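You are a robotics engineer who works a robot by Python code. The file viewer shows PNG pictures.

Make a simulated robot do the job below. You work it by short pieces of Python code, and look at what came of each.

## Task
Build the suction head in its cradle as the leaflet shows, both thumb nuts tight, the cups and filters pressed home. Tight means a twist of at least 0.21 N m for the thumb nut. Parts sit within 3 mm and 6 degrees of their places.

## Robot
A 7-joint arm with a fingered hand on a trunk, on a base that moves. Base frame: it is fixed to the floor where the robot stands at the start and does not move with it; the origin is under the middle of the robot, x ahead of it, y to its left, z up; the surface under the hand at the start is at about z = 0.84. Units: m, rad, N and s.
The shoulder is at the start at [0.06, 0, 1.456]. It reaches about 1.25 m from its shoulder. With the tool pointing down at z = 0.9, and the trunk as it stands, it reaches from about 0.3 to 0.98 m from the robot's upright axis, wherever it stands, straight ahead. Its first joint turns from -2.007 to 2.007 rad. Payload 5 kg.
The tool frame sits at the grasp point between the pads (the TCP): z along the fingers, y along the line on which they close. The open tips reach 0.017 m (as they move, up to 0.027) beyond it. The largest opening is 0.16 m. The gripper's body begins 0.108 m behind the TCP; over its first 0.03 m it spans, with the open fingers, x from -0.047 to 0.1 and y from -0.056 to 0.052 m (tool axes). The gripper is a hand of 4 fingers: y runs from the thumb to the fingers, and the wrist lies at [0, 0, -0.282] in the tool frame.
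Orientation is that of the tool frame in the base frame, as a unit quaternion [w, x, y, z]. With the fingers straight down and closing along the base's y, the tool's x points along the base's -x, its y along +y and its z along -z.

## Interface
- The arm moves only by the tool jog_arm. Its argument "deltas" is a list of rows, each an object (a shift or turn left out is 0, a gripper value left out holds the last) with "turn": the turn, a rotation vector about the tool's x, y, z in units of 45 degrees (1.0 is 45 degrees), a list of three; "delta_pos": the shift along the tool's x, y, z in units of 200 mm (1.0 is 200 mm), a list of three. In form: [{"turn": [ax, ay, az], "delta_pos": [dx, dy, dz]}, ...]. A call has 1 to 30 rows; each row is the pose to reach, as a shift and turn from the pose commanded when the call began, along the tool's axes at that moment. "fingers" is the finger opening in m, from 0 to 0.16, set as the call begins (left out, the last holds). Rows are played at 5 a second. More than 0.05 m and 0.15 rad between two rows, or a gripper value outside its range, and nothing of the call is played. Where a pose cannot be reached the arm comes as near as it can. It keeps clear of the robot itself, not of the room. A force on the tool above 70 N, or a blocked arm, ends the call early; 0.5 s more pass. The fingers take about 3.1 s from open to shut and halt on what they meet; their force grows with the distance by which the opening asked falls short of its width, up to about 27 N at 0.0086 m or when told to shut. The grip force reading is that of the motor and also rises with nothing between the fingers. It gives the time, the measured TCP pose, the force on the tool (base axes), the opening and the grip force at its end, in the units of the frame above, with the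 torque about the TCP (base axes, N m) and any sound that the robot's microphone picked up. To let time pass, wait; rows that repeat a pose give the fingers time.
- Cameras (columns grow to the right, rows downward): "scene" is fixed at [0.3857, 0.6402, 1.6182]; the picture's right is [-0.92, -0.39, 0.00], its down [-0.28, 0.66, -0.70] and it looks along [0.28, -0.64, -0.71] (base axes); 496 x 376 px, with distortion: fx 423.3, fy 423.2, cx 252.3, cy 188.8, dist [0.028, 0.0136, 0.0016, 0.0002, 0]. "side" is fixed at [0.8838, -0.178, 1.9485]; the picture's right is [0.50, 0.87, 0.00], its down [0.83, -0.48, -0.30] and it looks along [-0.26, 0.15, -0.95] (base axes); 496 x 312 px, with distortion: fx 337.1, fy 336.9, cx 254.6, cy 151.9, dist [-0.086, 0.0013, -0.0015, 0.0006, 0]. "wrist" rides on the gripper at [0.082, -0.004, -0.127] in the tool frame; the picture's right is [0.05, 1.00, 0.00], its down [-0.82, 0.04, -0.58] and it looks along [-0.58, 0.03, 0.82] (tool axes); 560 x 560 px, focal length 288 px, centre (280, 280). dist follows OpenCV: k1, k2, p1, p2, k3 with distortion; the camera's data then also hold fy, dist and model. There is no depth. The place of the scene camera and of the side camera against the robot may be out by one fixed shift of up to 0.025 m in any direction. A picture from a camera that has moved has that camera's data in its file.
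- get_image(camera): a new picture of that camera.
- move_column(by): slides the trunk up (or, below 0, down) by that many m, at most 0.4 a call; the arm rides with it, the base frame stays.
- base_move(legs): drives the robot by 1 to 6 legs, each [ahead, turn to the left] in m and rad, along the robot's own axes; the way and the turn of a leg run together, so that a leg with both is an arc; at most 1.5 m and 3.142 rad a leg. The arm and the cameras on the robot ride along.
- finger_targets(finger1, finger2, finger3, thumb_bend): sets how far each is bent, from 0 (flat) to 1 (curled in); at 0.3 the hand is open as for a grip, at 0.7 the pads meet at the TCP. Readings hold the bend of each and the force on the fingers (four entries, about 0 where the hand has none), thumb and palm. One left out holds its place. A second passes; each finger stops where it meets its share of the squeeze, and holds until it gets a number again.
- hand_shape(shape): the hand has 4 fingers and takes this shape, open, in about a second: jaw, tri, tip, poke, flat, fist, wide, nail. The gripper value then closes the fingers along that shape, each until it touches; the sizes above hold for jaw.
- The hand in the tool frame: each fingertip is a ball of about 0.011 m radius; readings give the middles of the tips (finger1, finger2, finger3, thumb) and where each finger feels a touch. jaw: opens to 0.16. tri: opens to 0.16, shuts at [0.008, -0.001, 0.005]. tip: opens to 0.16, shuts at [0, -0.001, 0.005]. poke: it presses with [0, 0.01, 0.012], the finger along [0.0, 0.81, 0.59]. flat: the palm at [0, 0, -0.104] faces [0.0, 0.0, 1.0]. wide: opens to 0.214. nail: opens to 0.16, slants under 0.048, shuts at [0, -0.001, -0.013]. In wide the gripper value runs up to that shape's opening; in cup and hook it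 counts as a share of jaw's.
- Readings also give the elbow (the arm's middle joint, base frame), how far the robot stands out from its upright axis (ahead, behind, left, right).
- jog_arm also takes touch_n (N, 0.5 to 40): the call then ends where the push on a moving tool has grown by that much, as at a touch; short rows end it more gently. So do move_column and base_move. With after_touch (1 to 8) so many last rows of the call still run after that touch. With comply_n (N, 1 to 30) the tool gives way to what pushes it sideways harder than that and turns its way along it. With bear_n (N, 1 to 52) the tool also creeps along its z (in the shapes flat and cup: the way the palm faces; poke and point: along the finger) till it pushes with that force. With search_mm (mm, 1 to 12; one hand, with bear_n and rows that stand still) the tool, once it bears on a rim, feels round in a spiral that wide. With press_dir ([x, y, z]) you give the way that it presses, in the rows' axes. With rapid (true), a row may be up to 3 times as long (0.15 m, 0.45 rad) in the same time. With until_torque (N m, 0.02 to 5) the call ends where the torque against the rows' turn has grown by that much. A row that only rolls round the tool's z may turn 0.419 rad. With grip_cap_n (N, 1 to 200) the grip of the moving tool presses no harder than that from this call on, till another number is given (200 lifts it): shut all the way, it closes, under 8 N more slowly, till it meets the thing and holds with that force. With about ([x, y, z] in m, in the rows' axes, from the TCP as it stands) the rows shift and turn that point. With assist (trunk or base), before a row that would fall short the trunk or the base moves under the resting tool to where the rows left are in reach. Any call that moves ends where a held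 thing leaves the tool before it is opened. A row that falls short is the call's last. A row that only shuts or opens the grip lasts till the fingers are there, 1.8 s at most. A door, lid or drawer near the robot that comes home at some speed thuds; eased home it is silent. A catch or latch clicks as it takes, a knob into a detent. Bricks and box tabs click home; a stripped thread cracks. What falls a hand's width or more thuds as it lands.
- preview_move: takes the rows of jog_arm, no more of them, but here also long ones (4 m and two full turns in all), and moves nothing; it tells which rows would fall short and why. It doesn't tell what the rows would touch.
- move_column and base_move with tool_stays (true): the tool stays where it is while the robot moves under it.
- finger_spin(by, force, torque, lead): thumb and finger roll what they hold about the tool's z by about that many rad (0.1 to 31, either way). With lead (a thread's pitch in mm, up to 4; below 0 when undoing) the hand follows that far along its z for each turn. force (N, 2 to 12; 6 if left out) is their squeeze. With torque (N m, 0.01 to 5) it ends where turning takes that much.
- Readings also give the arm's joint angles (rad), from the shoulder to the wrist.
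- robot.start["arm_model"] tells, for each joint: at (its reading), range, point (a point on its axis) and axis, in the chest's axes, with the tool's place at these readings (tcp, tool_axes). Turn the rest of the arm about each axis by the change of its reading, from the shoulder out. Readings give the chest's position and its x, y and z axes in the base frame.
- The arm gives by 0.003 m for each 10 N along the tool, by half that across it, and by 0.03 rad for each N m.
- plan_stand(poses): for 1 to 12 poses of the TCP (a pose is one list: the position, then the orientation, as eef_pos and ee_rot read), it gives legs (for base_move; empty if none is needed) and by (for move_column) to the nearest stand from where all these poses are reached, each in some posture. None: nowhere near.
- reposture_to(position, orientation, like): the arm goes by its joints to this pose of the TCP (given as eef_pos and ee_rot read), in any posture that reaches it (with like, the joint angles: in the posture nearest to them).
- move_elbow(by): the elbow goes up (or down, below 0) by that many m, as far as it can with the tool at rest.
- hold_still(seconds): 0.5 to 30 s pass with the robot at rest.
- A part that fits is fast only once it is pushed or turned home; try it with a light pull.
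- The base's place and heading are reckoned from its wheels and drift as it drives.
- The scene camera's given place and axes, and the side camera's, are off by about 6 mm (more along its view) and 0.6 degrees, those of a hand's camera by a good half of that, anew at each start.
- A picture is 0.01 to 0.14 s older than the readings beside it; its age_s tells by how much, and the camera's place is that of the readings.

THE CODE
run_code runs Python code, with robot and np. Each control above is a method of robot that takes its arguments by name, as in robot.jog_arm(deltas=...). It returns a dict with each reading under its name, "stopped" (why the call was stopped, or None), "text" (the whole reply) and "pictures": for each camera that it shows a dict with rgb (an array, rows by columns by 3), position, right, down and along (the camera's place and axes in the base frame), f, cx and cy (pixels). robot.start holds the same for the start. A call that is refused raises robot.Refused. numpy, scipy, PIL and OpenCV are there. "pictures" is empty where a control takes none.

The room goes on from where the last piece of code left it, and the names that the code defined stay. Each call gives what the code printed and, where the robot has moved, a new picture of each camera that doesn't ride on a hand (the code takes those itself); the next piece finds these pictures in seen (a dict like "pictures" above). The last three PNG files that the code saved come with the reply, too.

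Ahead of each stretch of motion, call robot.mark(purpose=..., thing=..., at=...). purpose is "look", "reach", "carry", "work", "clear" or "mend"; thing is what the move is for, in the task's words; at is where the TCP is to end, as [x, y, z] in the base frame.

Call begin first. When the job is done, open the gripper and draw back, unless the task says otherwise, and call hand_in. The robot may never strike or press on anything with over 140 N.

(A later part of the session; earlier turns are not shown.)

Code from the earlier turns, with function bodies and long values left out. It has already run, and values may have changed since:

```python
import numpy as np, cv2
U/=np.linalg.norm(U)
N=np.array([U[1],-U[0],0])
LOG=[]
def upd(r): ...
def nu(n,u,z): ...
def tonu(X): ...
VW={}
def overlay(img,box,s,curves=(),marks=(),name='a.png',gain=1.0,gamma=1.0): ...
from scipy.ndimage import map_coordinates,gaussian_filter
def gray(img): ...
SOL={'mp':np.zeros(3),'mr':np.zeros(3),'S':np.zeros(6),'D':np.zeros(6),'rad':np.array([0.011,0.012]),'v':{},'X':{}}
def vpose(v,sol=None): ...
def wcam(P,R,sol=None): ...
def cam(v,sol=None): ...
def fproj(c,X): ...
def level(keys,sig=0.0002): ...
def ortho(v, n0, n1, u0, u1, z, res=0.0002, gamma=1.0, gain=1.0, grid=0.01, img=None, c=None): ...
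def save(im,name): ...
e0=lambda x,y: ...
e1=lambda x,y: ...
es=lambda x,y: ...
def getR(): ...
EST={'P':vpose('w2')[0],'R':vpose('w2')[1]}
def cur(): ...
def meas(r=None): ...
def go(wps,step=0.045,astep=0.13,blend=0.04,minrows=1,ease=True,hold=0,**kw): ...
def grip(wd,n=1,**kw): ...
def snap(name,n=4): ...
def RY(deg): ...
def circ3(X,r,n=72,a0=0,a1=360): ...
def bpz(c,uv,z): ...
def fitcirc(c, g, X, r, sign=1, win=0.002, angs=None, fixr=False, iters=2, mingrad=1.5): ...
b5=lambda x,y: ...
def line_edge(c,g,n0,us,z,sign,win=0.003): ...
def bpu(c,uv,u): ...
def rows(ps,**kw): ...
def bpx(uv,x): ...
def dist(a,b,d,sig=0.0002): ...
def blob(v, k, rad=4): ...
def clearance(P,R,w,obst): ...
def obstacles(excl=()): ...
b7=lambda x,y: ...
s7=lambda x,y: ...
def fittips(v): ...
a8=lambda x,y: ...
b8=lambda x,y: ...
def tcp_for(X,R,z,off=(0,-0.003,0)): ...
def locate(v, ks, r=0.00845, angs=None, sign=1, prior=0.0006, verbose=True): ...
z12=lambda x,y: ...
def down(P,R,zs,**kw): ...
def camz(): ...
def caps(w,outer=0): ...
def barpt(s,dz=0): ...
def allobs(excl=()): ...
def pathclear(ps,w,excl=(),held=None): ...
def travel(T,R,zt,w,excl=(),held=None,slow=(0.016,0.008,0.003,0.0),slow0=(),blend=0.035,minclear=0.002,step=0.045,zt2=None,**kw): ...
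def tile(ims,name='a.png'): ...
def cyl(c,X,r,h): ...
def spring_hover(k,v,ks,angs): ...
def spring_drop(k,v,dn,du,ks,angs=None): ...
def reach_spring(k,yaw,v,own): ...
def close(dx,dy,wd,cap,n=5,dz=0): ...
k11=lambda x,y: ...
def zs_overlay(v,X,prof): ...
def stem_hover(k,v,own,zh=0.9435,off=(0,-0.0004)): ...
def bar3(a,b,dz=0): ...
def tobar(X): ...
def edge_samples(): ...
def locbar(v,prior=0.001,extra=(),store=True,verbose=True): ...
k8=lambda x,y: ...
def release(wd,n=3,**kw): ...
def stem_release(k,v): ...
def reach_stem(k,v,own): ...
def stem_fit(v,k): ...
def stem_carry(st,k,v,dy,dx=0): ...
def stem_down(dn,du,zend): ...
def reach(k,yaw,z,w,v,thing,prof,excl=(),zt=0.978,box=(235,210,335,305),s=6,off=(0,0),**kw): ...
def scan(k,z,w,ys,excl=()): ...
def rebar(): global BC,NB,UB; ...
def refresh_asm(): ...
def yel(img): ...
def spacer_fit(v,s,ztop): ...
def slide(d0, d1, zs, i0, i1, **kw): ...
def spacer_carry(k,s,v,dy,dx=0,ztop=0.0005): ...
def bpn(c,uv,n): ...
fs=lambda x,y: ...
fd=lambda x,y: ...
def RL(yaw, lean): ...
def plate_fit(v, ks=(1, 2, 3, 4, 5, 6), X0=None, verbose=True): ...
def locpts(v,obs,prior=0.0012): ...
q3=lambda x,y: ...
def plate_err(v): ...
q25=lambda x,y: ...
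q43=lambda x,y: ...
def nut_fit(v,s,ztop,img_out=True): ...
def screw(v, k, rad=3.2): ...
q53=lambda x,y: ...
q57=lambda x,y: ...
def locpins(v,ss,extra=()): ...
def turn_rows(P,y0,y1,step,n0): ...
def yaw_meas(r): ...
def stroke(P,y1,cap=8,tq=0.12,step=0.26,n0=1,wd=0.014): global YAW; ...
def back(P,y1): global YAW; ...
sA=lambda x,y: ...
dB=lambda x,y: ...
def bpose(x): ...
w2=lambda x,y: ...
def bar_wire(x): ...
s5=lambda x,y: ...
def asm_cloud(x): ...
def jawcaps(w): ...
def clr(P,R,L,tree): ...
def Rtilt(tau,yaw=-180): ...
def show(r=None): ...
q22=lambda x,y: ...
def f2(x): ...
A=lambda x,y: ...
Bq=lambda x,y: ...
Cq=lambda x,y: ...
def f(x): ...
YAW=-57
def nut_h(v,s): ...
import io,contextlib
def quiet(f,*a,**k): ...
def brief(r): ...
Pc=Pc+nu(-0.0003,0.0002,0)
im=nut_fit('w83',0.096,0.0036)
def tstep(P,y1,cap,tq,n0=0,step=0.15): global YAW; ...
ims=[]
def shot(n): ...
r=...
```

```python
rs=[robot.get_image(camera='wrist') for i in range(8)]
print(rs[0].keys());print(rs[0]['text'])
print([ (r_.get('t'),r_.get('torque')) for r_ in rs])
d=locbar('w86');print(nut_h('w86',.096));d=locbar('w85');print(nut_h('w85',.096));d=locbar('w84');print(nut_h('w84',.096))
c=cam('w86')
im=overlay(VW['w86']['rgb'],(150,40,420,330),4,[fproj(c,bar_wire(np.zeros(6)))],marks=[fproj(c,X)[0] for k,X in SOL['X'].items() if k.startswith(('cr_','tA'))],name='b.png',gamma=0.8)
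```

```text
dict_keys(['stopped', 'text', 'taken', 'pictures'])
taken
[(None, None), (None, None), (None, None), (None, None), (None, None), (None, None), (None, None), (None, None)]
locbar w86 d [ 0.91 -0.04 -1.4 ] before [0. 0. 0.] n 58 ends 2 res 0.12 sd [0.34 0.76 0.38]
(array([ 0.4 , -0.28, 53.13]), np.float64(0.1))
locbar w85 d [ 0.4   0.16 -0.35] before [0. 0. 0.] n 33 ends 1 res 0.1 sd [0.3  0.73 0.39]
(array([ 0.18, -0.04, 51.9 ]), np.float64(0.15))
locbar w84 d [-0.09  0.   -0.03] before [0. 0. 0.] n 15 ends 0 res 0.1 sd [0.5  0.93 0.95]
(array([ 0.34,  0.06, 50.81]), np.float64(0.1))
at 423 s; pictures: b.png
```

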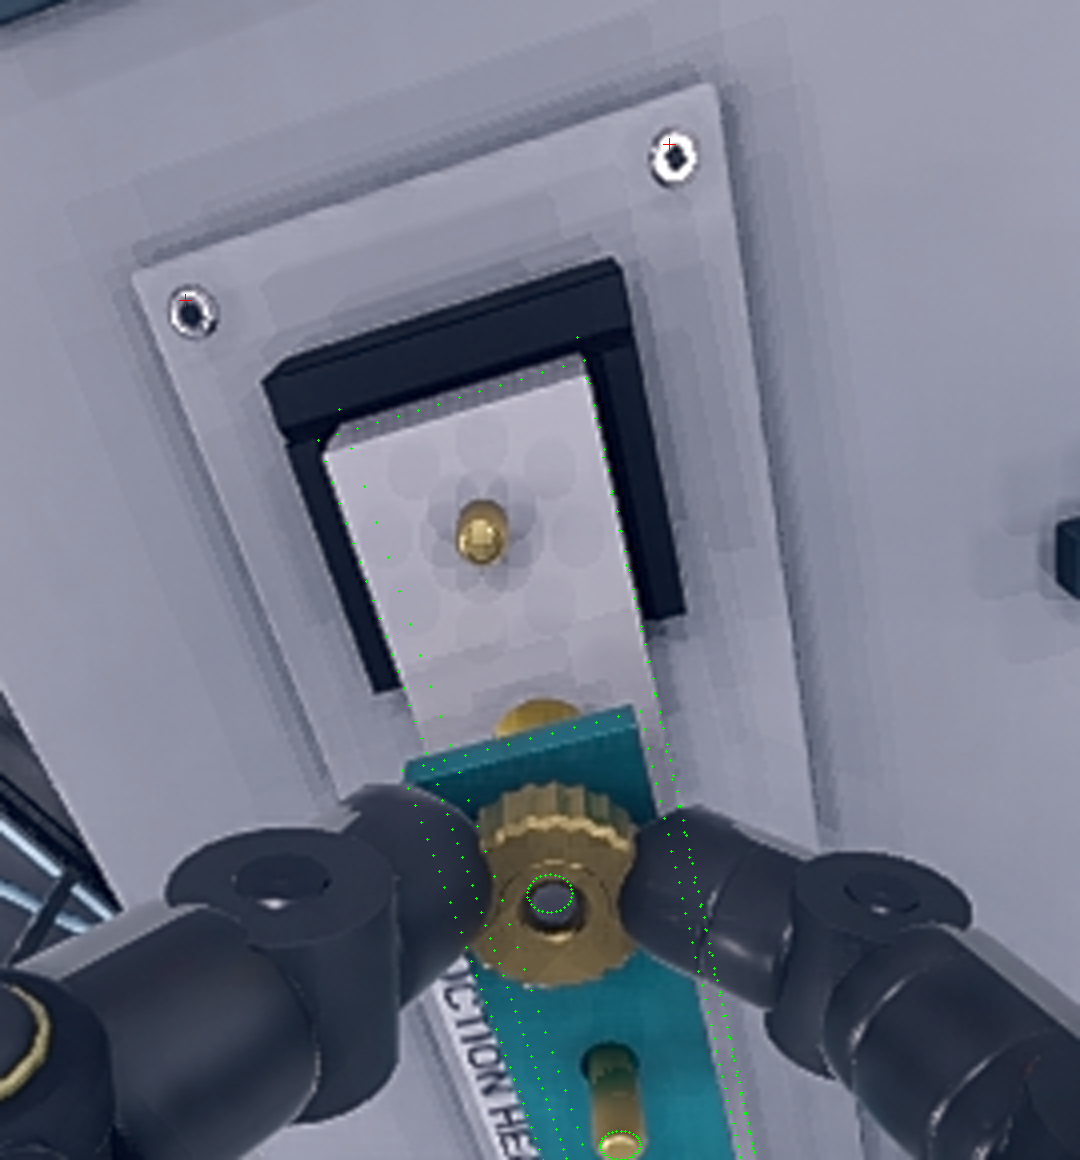

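```python
def screw_uv(v,k):
    c=cam(v);g=gray(VW[v]['rgb']);X=SOL['X'][k];uv=fproj(c,X)[0]
    if uv.min()<10 or uv.max()>550: return None
    Xf,r_,E,e=fitcirc(c,g,X,0.0017,1,0.0016,iters=4)
    if e>0.25 or not 0.001<r_<0.0025: return None
    return fproj(c,Xf)[0]
def nut_tool(v,z=None):
    c=wcam(np.zeros(3),np.eye(3));P,R=vpose(v);c=cam(v);g=gray(VW[v]['rgb'])
    X,r_,E,e=fitcirc(c,g,np.r_[P[:2],z or 0.9323],0.0045,1,0.0028,iters=4);return R.T@(X-P),X,e
for v in ['w79','w80','w81','w82','w83','w84','w85','w86']:
    SOL['v'][v]=np.zeros(6);c=cam(v);ob=[(SOL['X'][k],screw_uv(v,k),0.3) for k in('cr_a','cr_b','tA1','tA2')];ob=[o for o in ob if o[1] is not None]
    print(v,len(ob),end=' ');locpts(v,ob)
    t_,X,e=nut_tool(v);print('    nut in tool',np.round(t_*1e3,2),'in bar',np.round(tobar(X)*1e3,2),'hand in bar',np.round(tobar(vpose(v)[0])*1e3,2))
fr=[(L_['t'],L_['torque']) for L_ in LOG if L_['gripper_force']<0.5 and max(L_.get('finger forces',[0]))<0.3 and np.linalg.norm(L_['contact_force'])<2]
TT=np.array([x[1] for x in fr]);print(len(TT),TT.mean(0),TT.std(0),TT[-25:,2])
```

```text
w79 3 locpts w79 [ 0.23  0.17 -1.48] [ 0.1  0.3  1.6 -0.5 -1.4  0.1]
    nut in tool [-2.57 -0.16  6.61] in bar [ 2.92 95.01 50.9 ] hand in bar [ 0.87 96.54 57.52]
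w80 3 locpts w80 [-0.98 -0.47 -1.24] [-4.  -1.   0.5 -0.2  0.9  5.5]
    nut in tool [-1.75 -0.28  5.87] in bar [-2.44 95.03 50.9 ] hand in bar [-0.81 95.76 56.77]
w81 3 locpts w81 [ 0.    0.26 -2.09] [ 0.2  0.3 -0.5 -2.1  0.2  0.5]
    nut in tool [-1.95  0.06  4.12] in bar [-1.44 95.37 50.9 ] hand in bar [ 0.17 96.49 55.01]
w82 3 locpts w82 [-0.8  -0.26 -2.77] [-1.  -0.6  0.1 -0.4  1.   3.7]
    nut in tool [-0.01 -0.42  2.13] in bar [-0.88 96.31 50.9 ] hand in bar [-0.63 95.97 53.04]
w83 3 locpts w83 [-0.25 -0.21 -1.93] [ 0.1  0.2 -0.3 -1.5  0.2  0.6]
    nut in tool [ 0.42 -0.13  2.27] in bar [-0.08 96.56 50.9 ] hand in bar [-0.38 96.22 53.18]
w84 3 locpts w84 [ 0.03 -0.34 -1.8 ] [-0.2  0.   0.6 -2.6 -0.4  4.7]
    nut in tool [0.73 0.22 2.1 ] in bar [-0.22 96.84 50.9 ] hand in bar [-0.1  96.1  53.01]
w85 3 locpts w85 [ 0.26 -0.01 -1.63] [-2.6 -0.2  0.5 -3.2  0.5  4.6]
    nut in tool [-0.37 -0.15  2.27] in bar [ 0.   96.04 50.9 ] hand in bar [ 0.13 96.43 53.17]
w86 1 locpts w86 [1.   1.43 0.03] [ 0.  -0.1]
    nut in tool [-2.9   0.11  3.92] in bar [ 0.07 95.09 50.9 ] hand in bar [ 0.86 97.87 54.83]
65 [-0.0037 -0.0022 -0.0052] [0.0247 0.0234 0.0218] [-0.02 -0.03  0.01  0.02 -0.03  0.   -0.02  0.   -0.03 -0.02 -0.01  0.01 -0.02 -0.02 -0.02 -0.04 -0.01  0.   -0.01  0.   -0.05  0.    0.   -0.02
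 -0.06]
at 423 s; pictures: none, as the robot has not moved
```

```python
def polar(v,X,r0=0.0105,r1=0.0155):
    c=cam(v);g=gray(VW[v]['rgb']);an=np.radians(np.arange(0,360,0.5));rs=np.arange(r0,r1,0.0001)
    Q=X+rs[:,None,None]*(np.cos(an)[None,:,None]*N+np.sin(an)[None,:,None]*U)
    uv=fproj(c,Q.reshape(-1,3));return map_coordinates(g,[uv[:,1],uv[:,0]],order=3,mode='nearest').reshape(len(rs),-1)
rowsI=[]
for v in ['w77','w83','w84','w85','w86','w60','w61','w62','w63']:
    SOL['v'][v]=np.zeros(6);P,R=vpose(v)
    z=0.8616 if v=='w77' else 0.9323
    t_,X,e=nut_tool(v,z);pl=polar(v,X)
    pl=(pl-pl.min())/(np.ptp(pl))*255
    rowsI.append(np.vstack([pl,np.zeros((4,720))]))
    print(v,round(np.degrees(np.arctan2(*tonu(R[:,1])[[1,0]])),1),np.round(t_*1e3,1))
im=np.vstack(rowsI).astype(np.uint8);im=cv2.resize(im,None,fx=2,fy=2,interpolation=cv2.INTER_CUBIC)
im=np.dstack([im]*3)
for a_ in range(0,360,15): im[::6,a_*4]=(255,0,0)
save(im,'a.png')
```

```text
w77 -58.1 [-1.2 -0.2  4.9]
w83 -56.7 [-0.8 -0.   4.2]
w84 25.6 [-0.4  0.3  3.9]
w85 3.7 [-1.4 -0.   3.9]
w86 -18.3 [-2.9  0.1  3.9]
w60 127.9 [-2.1 -0.4  4.9]
w61 127.6 [-0.5 -0.1  4.5]
w62 128.4 [0.2 0.  4.5]
w63 -135.1 [-0.2  0.6  3.5]
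at 423 s; pictures: a.png
```

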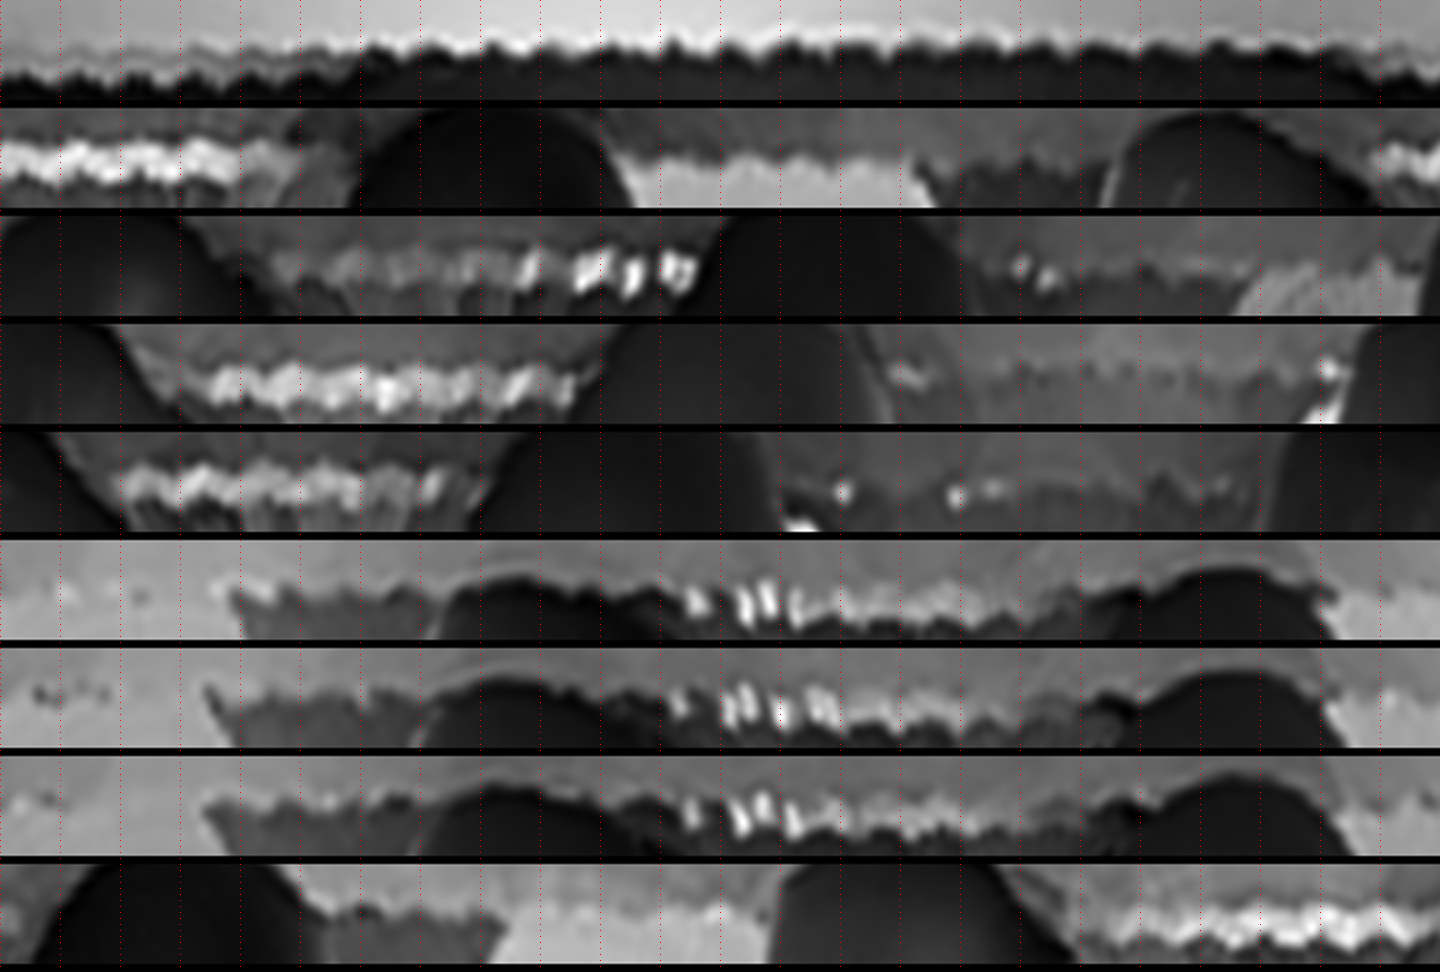

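```python
Pc=Pc+nu(0,-0.0007,0)
r=quiet(back,Pc,28);brief(r)
p=snap('w87');d=locbar('w87');t_,X,e=nut_tool('w87');print(np.round(t_*1e3,2),np.round(tobar(X)*1e3,2))
c=cam('w87')
im=overlay(VW['w87']['rgb'],(150,40,420,330),4,[fproj(c,bar_wire(np.zeros(6)))],marks=[fproj(c,X)[0] for k,X in SOL['X'].items() if k.startswith(('cr_','tA'))],name='b.png',gamma=0.8)
im=nut_fit('w87',0.096,0.9362-0.9323);save(im,'a.png')
```

```text
t 425.9 Tz 0.0 F [ 0.5  0.7 -0.2] w 0.0357 gf 0.1 ff [0.0, 0.0, 0.1, 0.0, 0.1, 0.1] z 0.9355 yaw 28 
w87 cam-est [-0.1 -0.2 -1. ] Rerr deg [ 0.17 -0.17 -0.13]
locbar w87 d [-1.11 -0.22 -0.21] before [0. 0. 0.] n 17 ends 0 res 0.08 sd [0.63 1.08 1.07]
[-1.17  0.77  3.69] [ 0.01 94.85 50.9 ]
nut hole [ 0.08 -1.25 50.7 ] 4.51 0.1 rim [ 0.82 -0.79 50.7 ] 13.73 0.21 tool [-1.24  1.65  3.91]
at 426 s; pictures: scene, side, b.png, a.png
```

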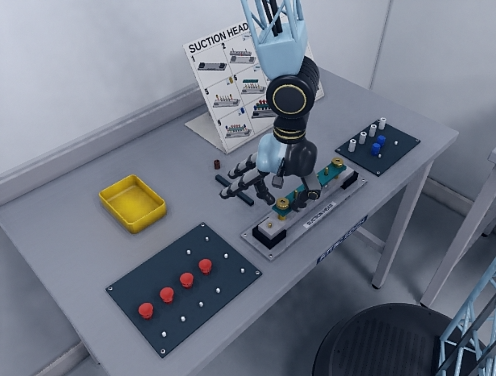

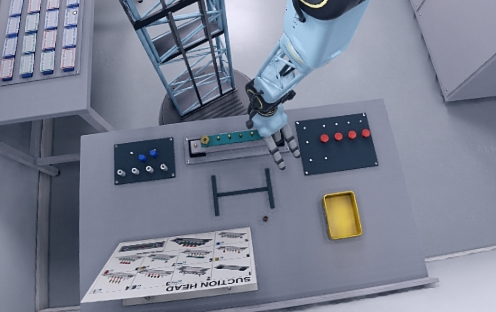

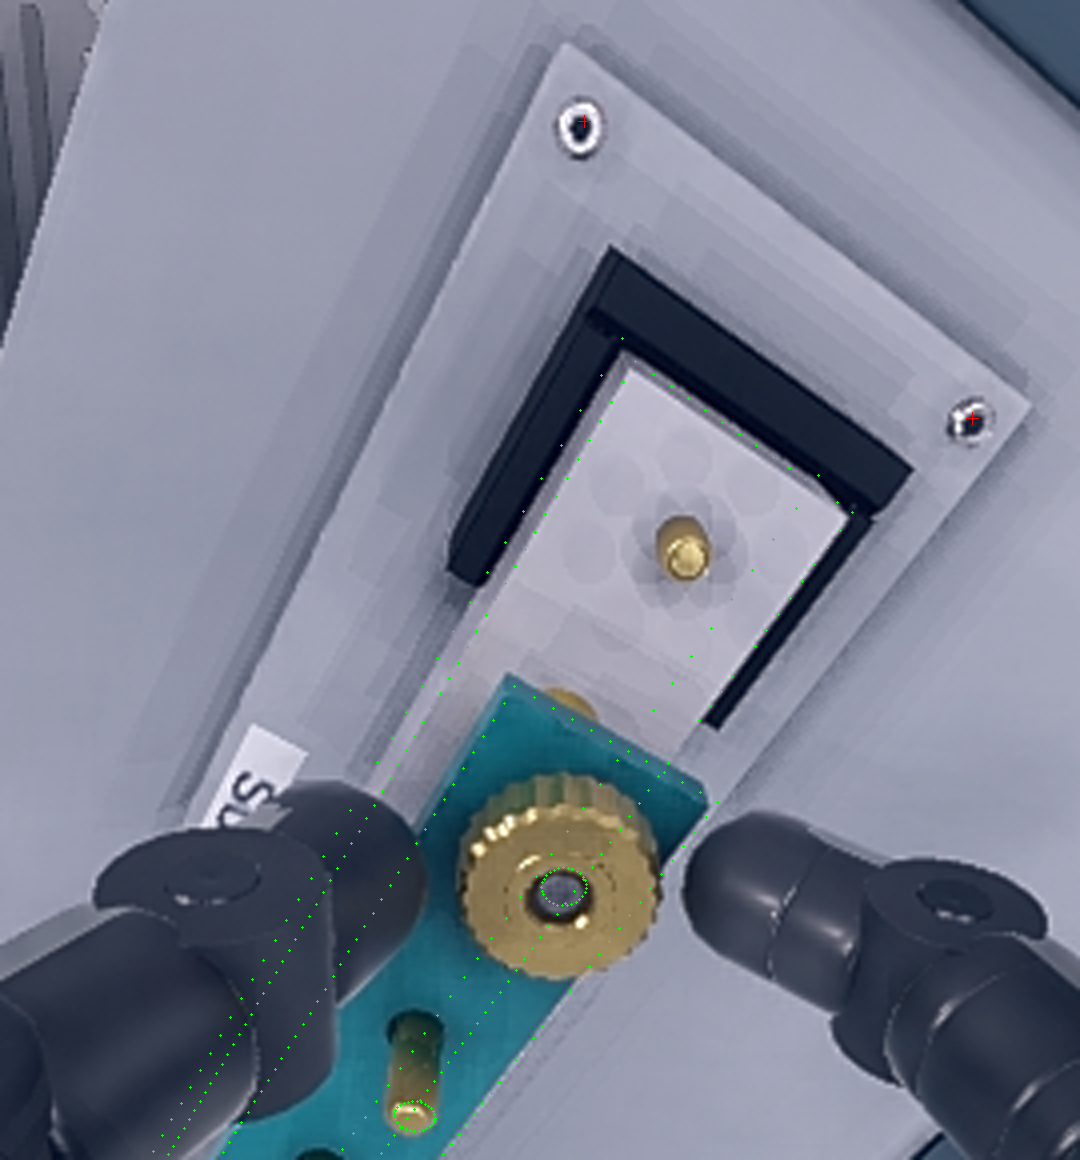

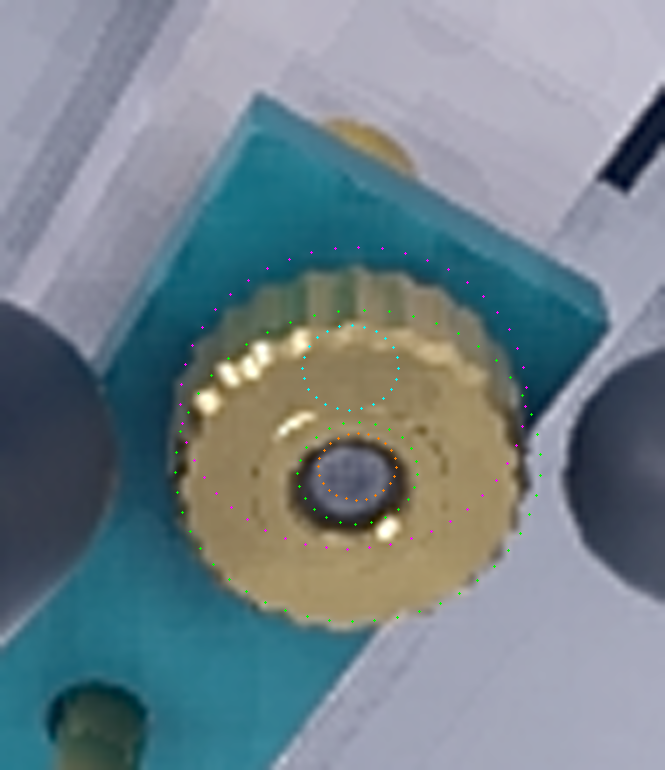

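```python
Pc=Pc+RY(28)@np.array([-0.0011,0.0010,0]);Pc[2]=0.9360
ims=[]
r=quiet(rows,[(Pc,RY(28))]*5,fingers=0.009,grip_cap_n=16);brief(r);shot('w88');print(np.round(nut_tool('w88')[0]*1e3,2))
r=tstep(Pc,4,16,0.27,step=0.11);shot('w89');print(np.round(nut_tool('w89')[0]*1e3,2))
tile(ims,'a.png')
```

```text
t 427.3 Tz 0.03 F [-0.  -2.5 -0.5] w 0.0201 gf 16.1 ff [0.0, 12.1, 0.0, 0.0, 13.9, 0.0] z 0.9361 yaw 28 
[1.78 0.08 3.7 ]
t 428.6 Tz 0.23 F [-0.6 -8.6  0.3] w 0.0188 gf 16.2 ff [0.0, 13.0, 0.1, 0.1, 16.7, 0.0] z 0.9365 yaw 4 
     [None, [0.0002, 0.0129, 0.0047], None, [0.0033, -0.0142, 0.0043]] [[0.3, 17.0, 5.0], [0.5, -20.1, 4.4]]
[ 0.02 -0.14  3.7 ]
at 429 s; pictures: scene, side, a.png
```

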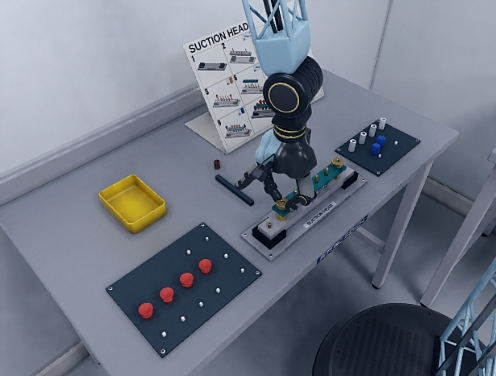

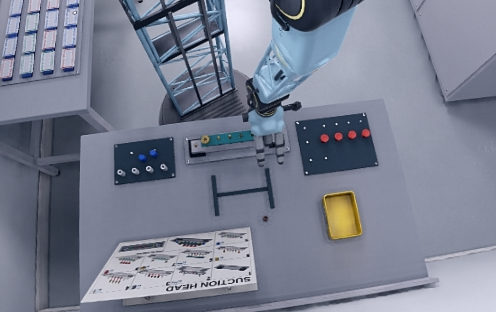

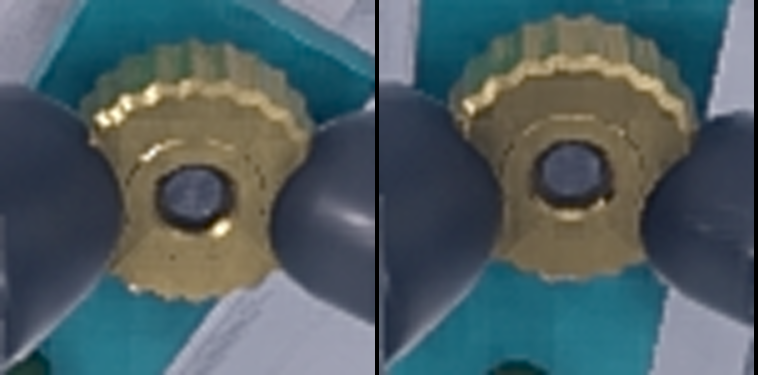

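```python
P1=Pc+nu(0,0.0024,0)
ps=[(Pc+nu(0,0.0012,0),RY(3)),(P1,RY(0)),(P1,RY(-5)),(P1,RY(-10)),(P1,RY(-14))]
r=quiet(rows,ps,until_torque=0.12)
YAW=yaw_meas(r) if r['stopped'] else -14
if r['stopped']: EST['P']=P1.copy();EST['R']=RY(YAW)
Pc=P1.copy();brief(r);print(r['touch']);shot('w90')
r=upd(robot.hold_still(seconds=0.5));brief(r);print(r['text'])
tile(ims,'a.png')
```

```text
t 430.1 Tz 0.21 F [-2.  -5.4  0.4] w 0.0186 gf 16.3 ff [0.0, 15.4, 0.0, 0.0, 18.1, 0.0] z 0.9371 yaw -14 
[None, [-0.0005, 0.0135, 0.0045], None, [0.0012, -0.0135, 0.0042]]
t 430.6 Tz 0.22 F [-2.7 -5.1  0.3] w 0.0183 gf 15.7 ff [0.0, 15.1, 0.0, 0.1, 17.8, 0.1] z 0.9371 yaw -14 
t: 430.6
eef_pos: [0.5746, 0.0396, 0.9371]
ee_rot: [0.0, 0.893, 0.45, -0.001]
contact_force: [-4.5, -3.7, 0.3]
mean force: [-4.27, -3.47, 0.48]
torque: [-0.01, -0.04, 0.22]
gripper_width: 0.0183
gripper_force: 15.7
shape: tip
bend: [0.19, 0.67, 0.26, 0.66]
finger forces: [0.0, 15.1, 0.0, 0.1, 17.8, 0.1]
fingertips: [[0.0294, 0.1019, 0.0024], [0.0007, 0.0177, 0.0043], [-0.0304, 0.0947, 0.005], [0.0002, -0.0212, 0.0042]]
touch: [-, [-0.0009, 0.0146, 0.0054], -, [0.0005, -0.0138, 0.0038]]
joint angles: [-0.002, 1.272, 0.084, 2.169, 0.271, -0.309, 0.407]
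elbow: [0.6721, 0.0073, 1.6698]
trunk travel left (down, up): [-0.919, 0.071]
robot x, y, heading: [0.1203, -0.0018, 0.001]
stands out: [0.623, 0.31, 0.35, 0.35]
chest position: [0.1206, -0.0006, 1.5643]
chest axes: [[1.0, -0.0002, 0.0002], [0.0002, 1.0, 0.0002], [-0.0002, -0.0002, 1.0]]
stops so far: 1
at 431 s; pictures: scene, side, a.png
```

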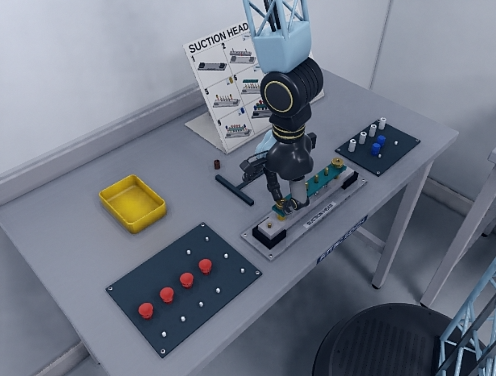

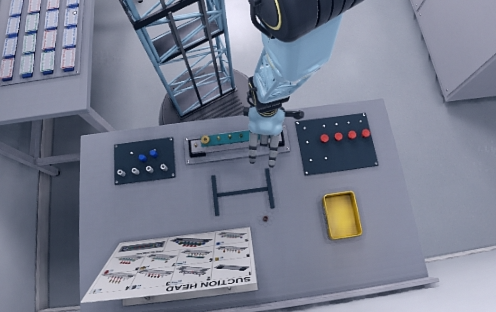

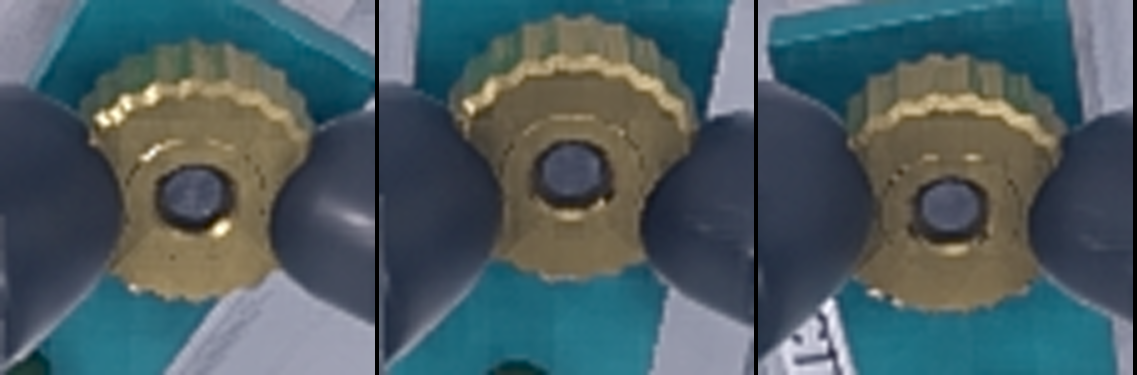

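```python
def nut_c(v):
    c=cam(v);P,R=vpose(v);g=gray(VW[v]['rgb']);best=None
    for dx in(-.003,0,.002,.004):
        X0=P+R@np.array([dx,0,0]);X0[2]=0.9323
        X,r_,E,e=fitcirc(c,g,X0,0.0045,1,0.0012,iters=4)
        if 0.004<r_<0.005 and (best is None or e<best[1]): best=(X,e)
    return best[0]
def unwrap(vs,name='a.png'):
    rowsI=[]
    for v in vs:
        SOL['v'][v]=np.zeros(6);P,R=vpose(v);X=nut_c(v);pl=polar(v,X,0.0115,0.019)
        pl=(pl-pl.min())/(np.ptp(pl))*255;rowsI.append(np.vstack([pl,np.zeros((4,720))]))
        print(v,round(np.degrees(np.arctan2(*tonu(R[:,1])[[1,0]])),1),np.round(R.T@(X-P)*1e3,1))
    return np.vstack(rowsI).astype(np.uint8)
im=unwrap(['w84','w85','w86','w87','w88','w89','w90'])[:,60:330]
im=cv2.resize(im,None,fx=4,fy=2,interpolation=cv2.INTER_CUBIC);im=np.dstack([im]*3)
for a_ in range(0,135,15): im[::6,a_*8]=(255,0,0)
save(im,'a.png')
```

```text
w84 25.6 [-0.4  0.3  3.9]
w85 3.7 [ 4.4 -1.   3.9]
w86 -18.3 [-2.9  0.1  3.9]
w87 27.9 [-1.3  0.8  3.9]
w88 27.6 [1.8 0.1 3.7]
w89 3.8 [ 4.6 -0.3  3.7]
w90 -14.0 [ 0.2 -0.2  3.7]
at 431 s; pictures: a.png
```

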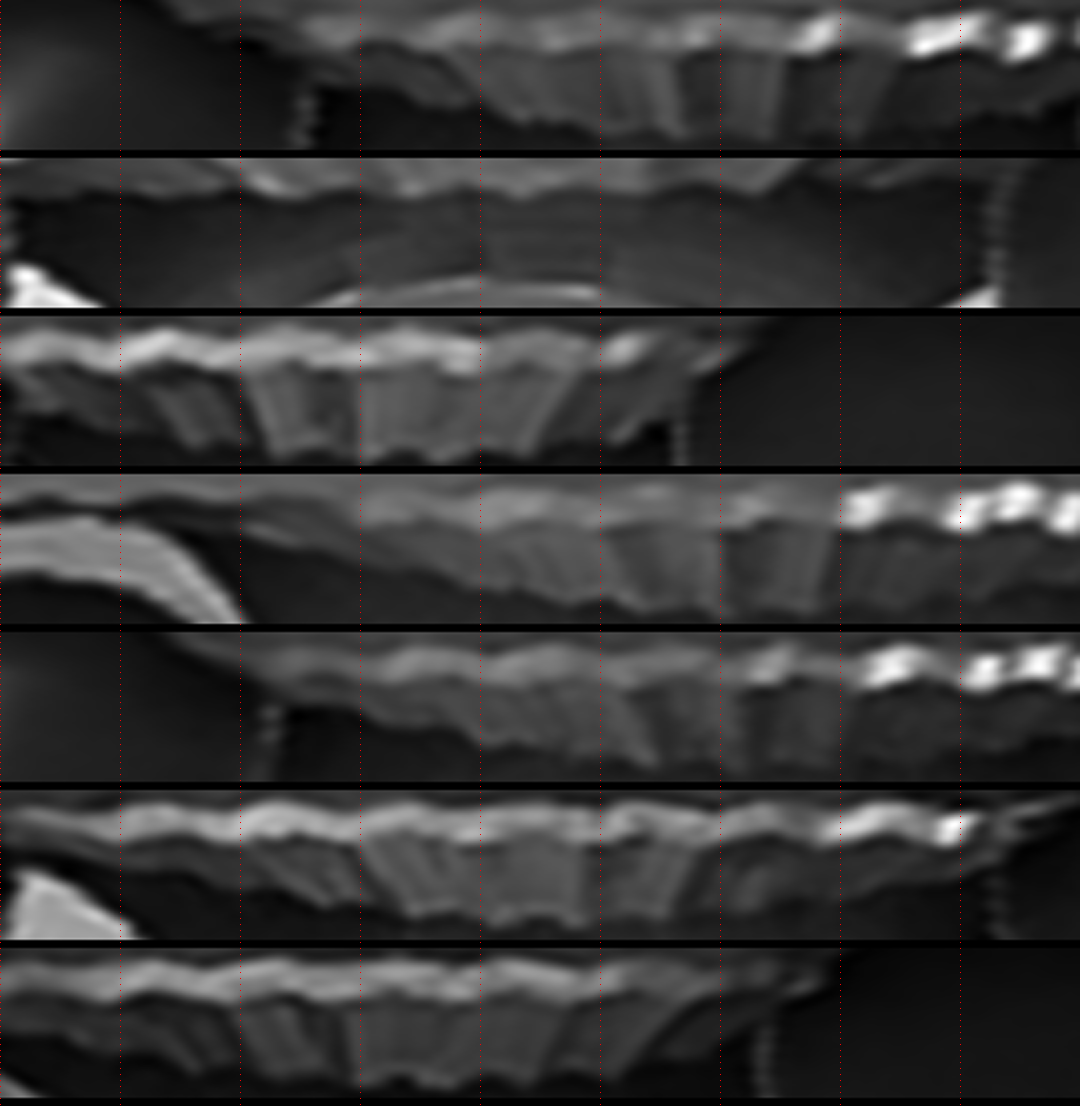

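```python
Pc=Pc+nu(0,-0.0008,0);Pc[2]=0.9352
P0,R0=cur()
r=quiet(rows,[(P0,R0),(P0,RY(-8)),(Pc,RY(4)),(Pc,RY(13))],fingers=0.034);YAW=13;brief(r)
p=snap('w91');X=nut_c('w91');print(np.round(RY(13).T@(X-Pc)*1e3,2))
c=cam('w91')
im=overlay(VW['w91']['rgb'],(150,40,420,330),4,[fproj(c,bar_wire(np.zeros(6)))],marks=[fproj(c,X)[0] for k,X in SOL['X'].items() if k.startswith(('cr_','tA'))],name='b.png',gamma=0.8)
```

```text
t 433.5 Tz 0.0 F [ 0.2 -0.1  0. ] w 0.035 gf 0.0 ff [0.0, 0.1, 0.0, 0.0, 0.1, 0.0] z 0.9342 yaw 13 
w91 cam-est [0.1 2.9 0.6] Rerr deg [ 0.03  0.06 -0.06]
[-1.02 -0.96  2.9 ]
at 434 s; pictures: scene, side, b.png
```

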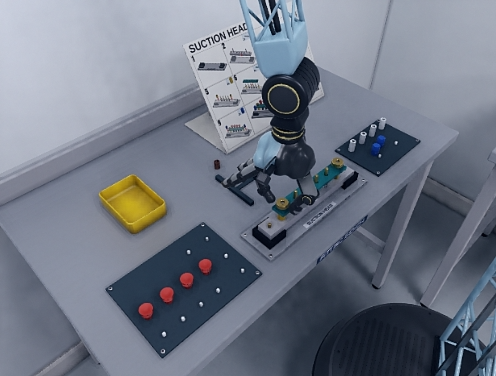

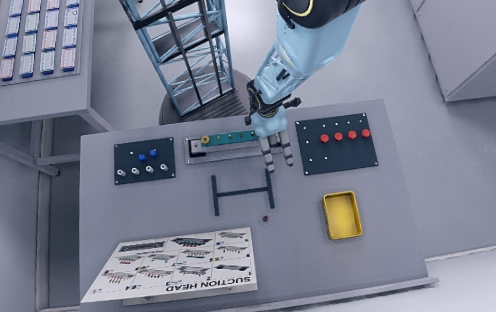

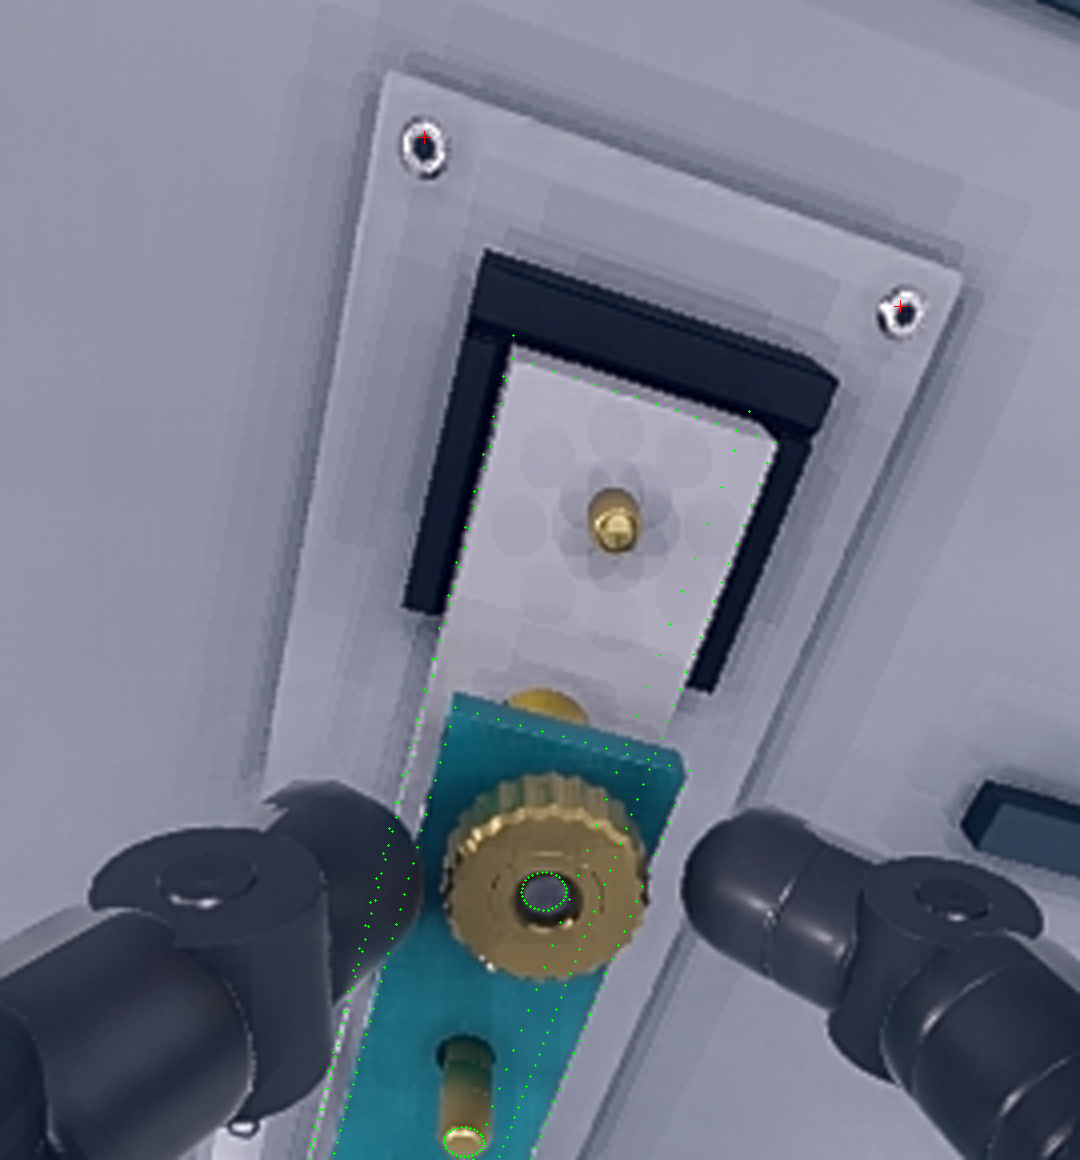

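```python
Pc=Pc+RY(13)@np.array([-0.0005,-0.0002,0])
ims=[]
r=quiet(rows,[(Pc,RY(13))]*5,fingers=0.007,grip_cap_n=24);brief(r);shot('w92');print(np.round(RY(13).T@(nut_c('w92')-Pc)*1e3,2))
F=tonu(np.array(r['contact_force']))
if abs(F[1])<7 and abs(F[0])<3:
    r=quiet(rows,turn_rows(Pc,13,-7,0.09,0),until_torque=0.36)
    YAW=yaw_meas(r) if r['stopped'] else -7
    if r['stopped']: EST['P']=Pc.copy();EST['R']=RY(YAW)
    brief(r);print(r['touch']);shot('w93');print(np.round(RY(YAW).T@(nut_c('w93')-Pc)*1e3,2))
tile(ims,'a.png')
```

```text
t 435.3 Tz -0.01 F [-1.5 -0.3  0. ] w 0.0219 gf 23.7 ff [0.1, 21.7, 0.1, 0.0, 23.3, 0.0] z 0.9343 yaw 13 
[-0.66 -0.27  2.9 ]
t 436.5 Tz 0.21 F [-1.1 -0.8  0. ] w 0.0224 gf 23.9 ff [0.0, 22.5, 0.1, 0.0, 23.6, 0.0] z 0.9345 yaw -7 
[None, [0.0003, 0.014, 0.006], None, [0.0003, -0.0142, 0.0038]]
[-0.59 -0.31  2.9 ]
at 436 s; pictures: scene, side, a.png
```

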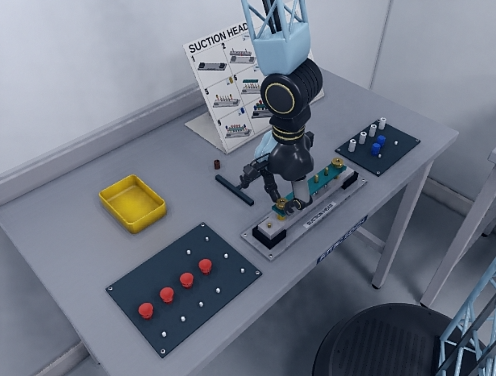

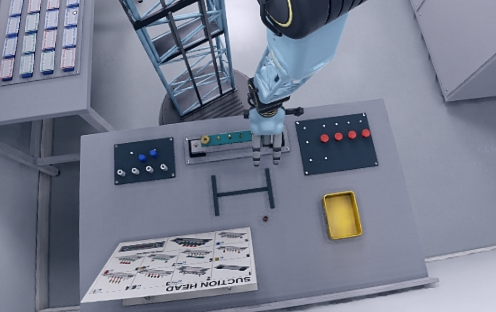

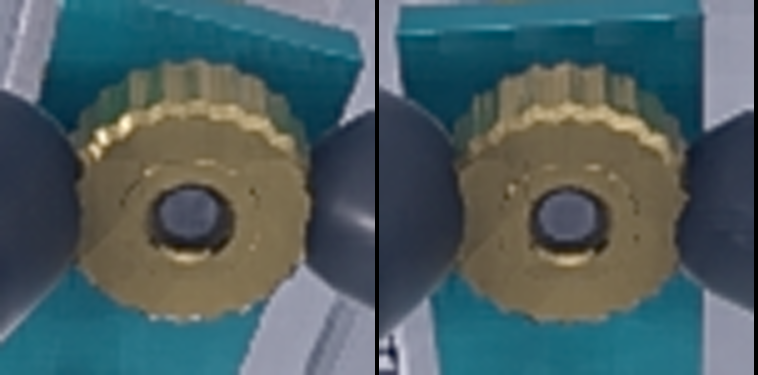

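```python
ims=ims[-1:]
for i,y in enumerate((-18,-29)):
    r=quiet(rows,turn_rows(Pc,YAW,y,0.07,0),until_torque=0.16)
    YAW=yaw_meas(r) if r['stopped'] else y
    if r['stopped']: EST['P']=Pc.copy();EST['R']=RY(YAW)
    brief(r);v='w9%d'%(4+i);shot(v);off=RY(YAW).T@(nut_c(v)-Pc);print(np.round(off*1e3,2))
    F=tonu(np.array(r['contact_force']))
    if r['stopped'] or r['torque'][2]>0.29 or abs(F[1])>4 or abs(F[0])>2.5 or abs(off[0]+0.0008)>0.0012: break
tile(ims,'a.png')
```

```text
t 437.5 Tz 0.15 F [1.2 1.2 1.1] w 0.0212 gf 23.7 ff [0.0, 21.4, 0.0, 0.0, 20.0, 0.1] z 0.9335 yaw -18 
[-0.92 -0.56  2.9 ]
t 438.7 Tz 0.09 F [-0.4  1.5  0.7] w 0.0207 gf 23.8 ff [0.0, 19.2, 0.0, 0.1, 17.3, 0.1] z 0.9349 yaw -29 
[-0.7  -0.44  2.9 ]
at 439 s; pictures: scene, side, a.png
```

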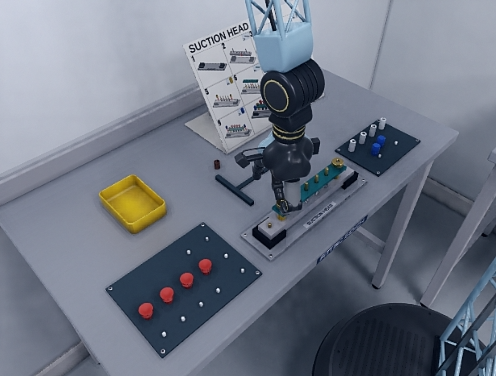

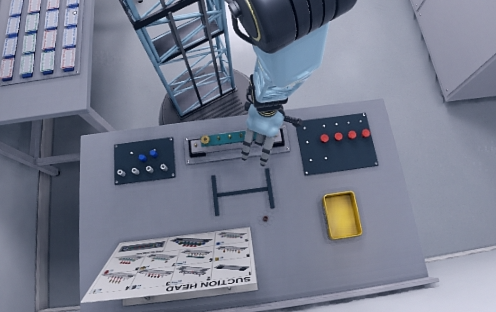

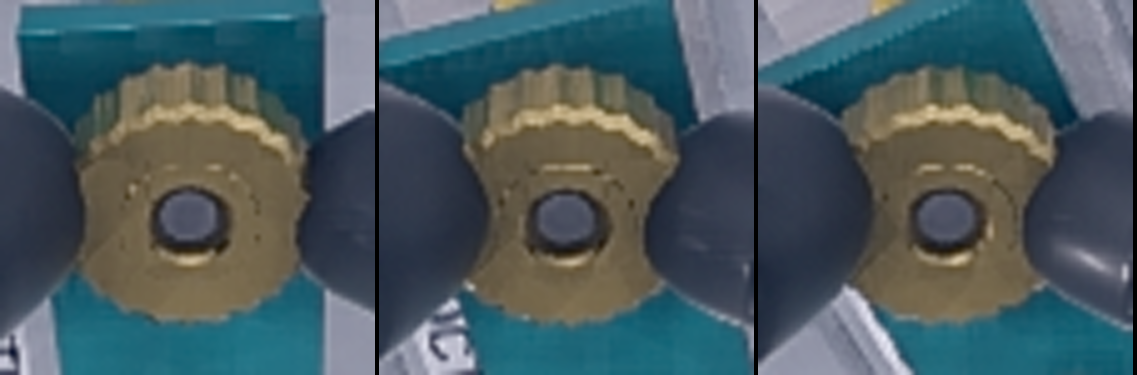

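```python
skip=('t:','eef_pos','ee_rot','contact_force','torque:','gripper_','shape','bend','finger forces','fingertips','joint','elbow','robot x','stands out','chest','trunk','touch','stops so far','mean force')
for L_ in LOG:
    ex=[l for l in L_['text'].split('\n') if not l.startswith(skip)]
    if ex and L_['t']>200: print(L_['t'],ex)
print(LOG[-1].keys())
for L_ in LOG[-7:]: print(L_['t'],L_['torque'],L_['touch'] if 'touch' in L_ else None,(np.array(L_['fingertips'])[[1,3]]*1e3).round(1).tolist(),round(yaw_meas(L_),2))
ims2=[]
for v in ('w92','w93','w94','w95'):
    g=VW[v]['rgb'][235:290,258:318].astype(np.float32).mean(2);m=np.median(g[25:45,10:50])
    g=np.clip((g-m)*7+128,0,255).astype(np.uint8);ims2.append(np.dstack([cv2.resize(g,None,fx=6,fy=6,interpolation=cv2.INTER_CUBIC)]*3))
tile(ims2,'a.png')
```

```text
232.7 ['fingers rolled: 12.601', 'strokes: 5']
274.8 ['stopped in row 11: the torque grew by the amount asked; the commanded pose is now the measured one']
300.1 ['stopped in row 1: the held thing left the tool; the commanded pose is now the measured one']
303.1 ["stopped: the arm was blocked (the scanner: something stands in the trunk's way); the commanded pose is now the measured one"]
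319.7 ["stopped in row 13: the force on the tool changed by as much as was asked; the commanded pose now lies on the row's line, as far along as the tool got"]
340.6 ["stopped in row 9: the force on the tool changed by as much as was asked; the commanded pose now lies on the row's line, as far along as the tool got"]
415.6 ['stopped in row 9: the torque grew by the amount asked; the commanded pose is now the measured one']
dict_keys(['stopped', 'text', 't', 'eef_pos', 'ee_rot', 'contact_force', 'torque', 'gripper_width', 'gripper_force', 'shape', 'bend', 'finger forces', 'fingertips', 'touch', 'joint angles', 'elbow', "joints allow a turn about the tool's z of", 'trunk travel left (down, up)', 'robot x, y, heading', 'stands out', 'chest position', 'chest axes', 'stops so far', 'est'])
430.1 [-0.07, 0.01, 0.21] [None, [-0.0005, 0.0135, 0.0045], None, [0.0012, -0.0135, 0.0042]] [[0.7, 17.7, 4.3], [0.2, -21.2, 4.2]] -13.92
430.6 [-0.01, -0.04, 0.22] [None, [-0.0009, 0.0146, 0.0054], None, [0.0005, -0.0138, 0.0038]] [[0.7, 17.7, 4.3], [0.2, -21.2, 4.2]] -13.92
433.5 [0.03, 0.01, 0.0] None [[0.4, 28.8, 7.4], [-0.4, -30.2, 3.6]] 12.77
435.3 [-0.01, -0.07, -0.01] [None, [0.0009, 0.013, 0.0056], None, [0.0007, -0.0152, 0.0038]] [[0.2, 20.7, 6.2], [0.2, -23.9, 3.9]] 12.77
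436.5 [-0.04, -0.03, 0.21] [None, [0.0003, 0.014, 0.006], None, [0.0003, -0.0142, 0.0038]] [[-0.5, 19.1, 6.1], [0.2, -23.9, 3.9]] -7.0
437.5 [-0.02, -0.03, 0.15] [None, [-0.0006, 0.013, 0.0053], None, [0.0011, -0.015, 0.0033]] [[-0.2, 17.7, 4.7], [0.0, -20.8, 2.9]] -18.02
438.7 [-0.11, -0.09, 0.09] [None, [-0.001, 0.0128, 0.005], None, [0.0006, -0.014, 0.0033]] [[0.5, 18.5, 4.8], [0.0, -20.8, 2.9]] -29.24
at 439 s; pictures: a.png
```

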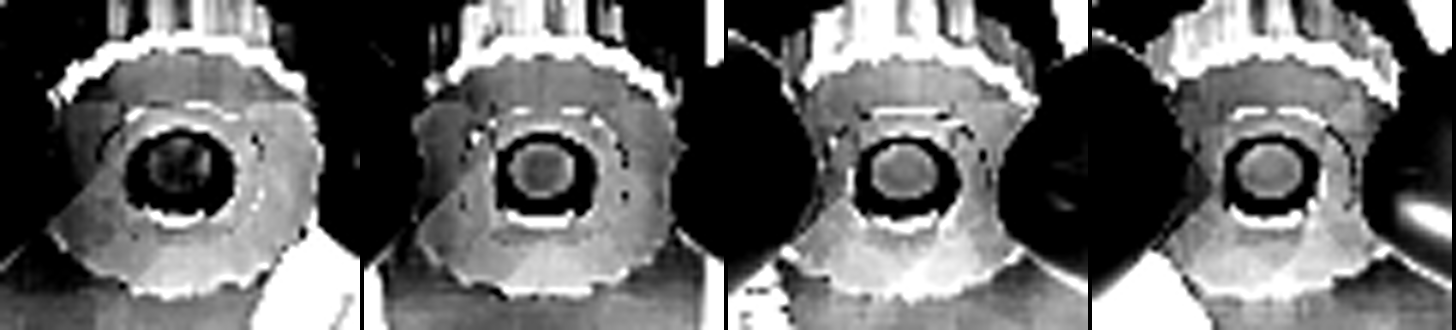

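```python
P0,R0=cur()
r=quiet(rows,[(P0,R0),(Pc,RY(-20)),(Pc,RY(0)),(Pc,RY(20))],fingers=0.034);YAW=20;brief(r)
p=snap('w96');off=RY(YAW).T@(nut_c('w96')-Pc);print(np.round(off*1e3,2))
dx=np.clip(off[0]+0.0007,-0.002,0.002);dy=np.clip(off[1]+0.0007,-0.002,0.002)
Pc=Pc+RY(YAW)@np.array([dx,dy,0])*0.8
ims=[]
r=quiet(rows,[(Pc,RY(YAW))]*5,fingers=0.007,grip_cap_n=25);brief(r);shot('w97');off=RY(YAW).T@(nut_c('w97')-Pc);print(np.round(off*1e3,2))
F=tonu(np.array(r['contact_force']))
if abs(F[1])<4 and abs(F[0])<2.5 and abs(off[0]+0.0008)<0.0013:
    r=quiet(rows,turn_rows(Pc,20,-20,0.09,0),until_torque=0.27)
    YAW=yaw_meas(r) if r['stopped'] else -20
    if r['stopped']: EST['P']=Pc.copy();EST['R']=RY(YAW)
    brief(r);print(r['touch'],r['torque']);shot('w98');print(np.round(RY(YAW).T@(nut_c('w98')-Pc)*1e3,2))
tile(ims,'a.png')
```

```text
t 440.8 Tz 0.0 F [-1.1 -0.1 -0.9] w 0.0341 gf 0.1 ff [0.0, 0.1, 0.1, 0.1, 0.0, 0.0] z 0.9351 yaw 20 
w96 cam-est [0.8 1.8 1.2] Rerr deg [-0.27 -0.16 -0.09]
[ 0.15 -0.34  2.9 ]
t 442.8 Tz -0.07 F [-1.4 -2.5  0.4] w 0.0219 gf 24.8 ff [0.1, 20.2, 0.1, 0.1, 21.7, 0.0] z 0.9346 yaw 20 
[ 0.18 -0.87  2.9 ]
t 444.4 Tz 0.19 F [-0.5  0.9  1.2] w 0.0214 gf 24.4 ff [0.1, 22.0, 0.0, 0.0, 22.3, 0.0] z 0.9356 yaw -0.3 stopped in row 5: the torque grew by the amou
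[None, [-0.0014, 0.013, 0.0039], None, [0.0009, -0.0148, 0.0035]] [-0.01, -0.06, 0.19]
[-0.78 -0.55  2.9 ]
at 444 s; pictures: scene, side, a.png
```

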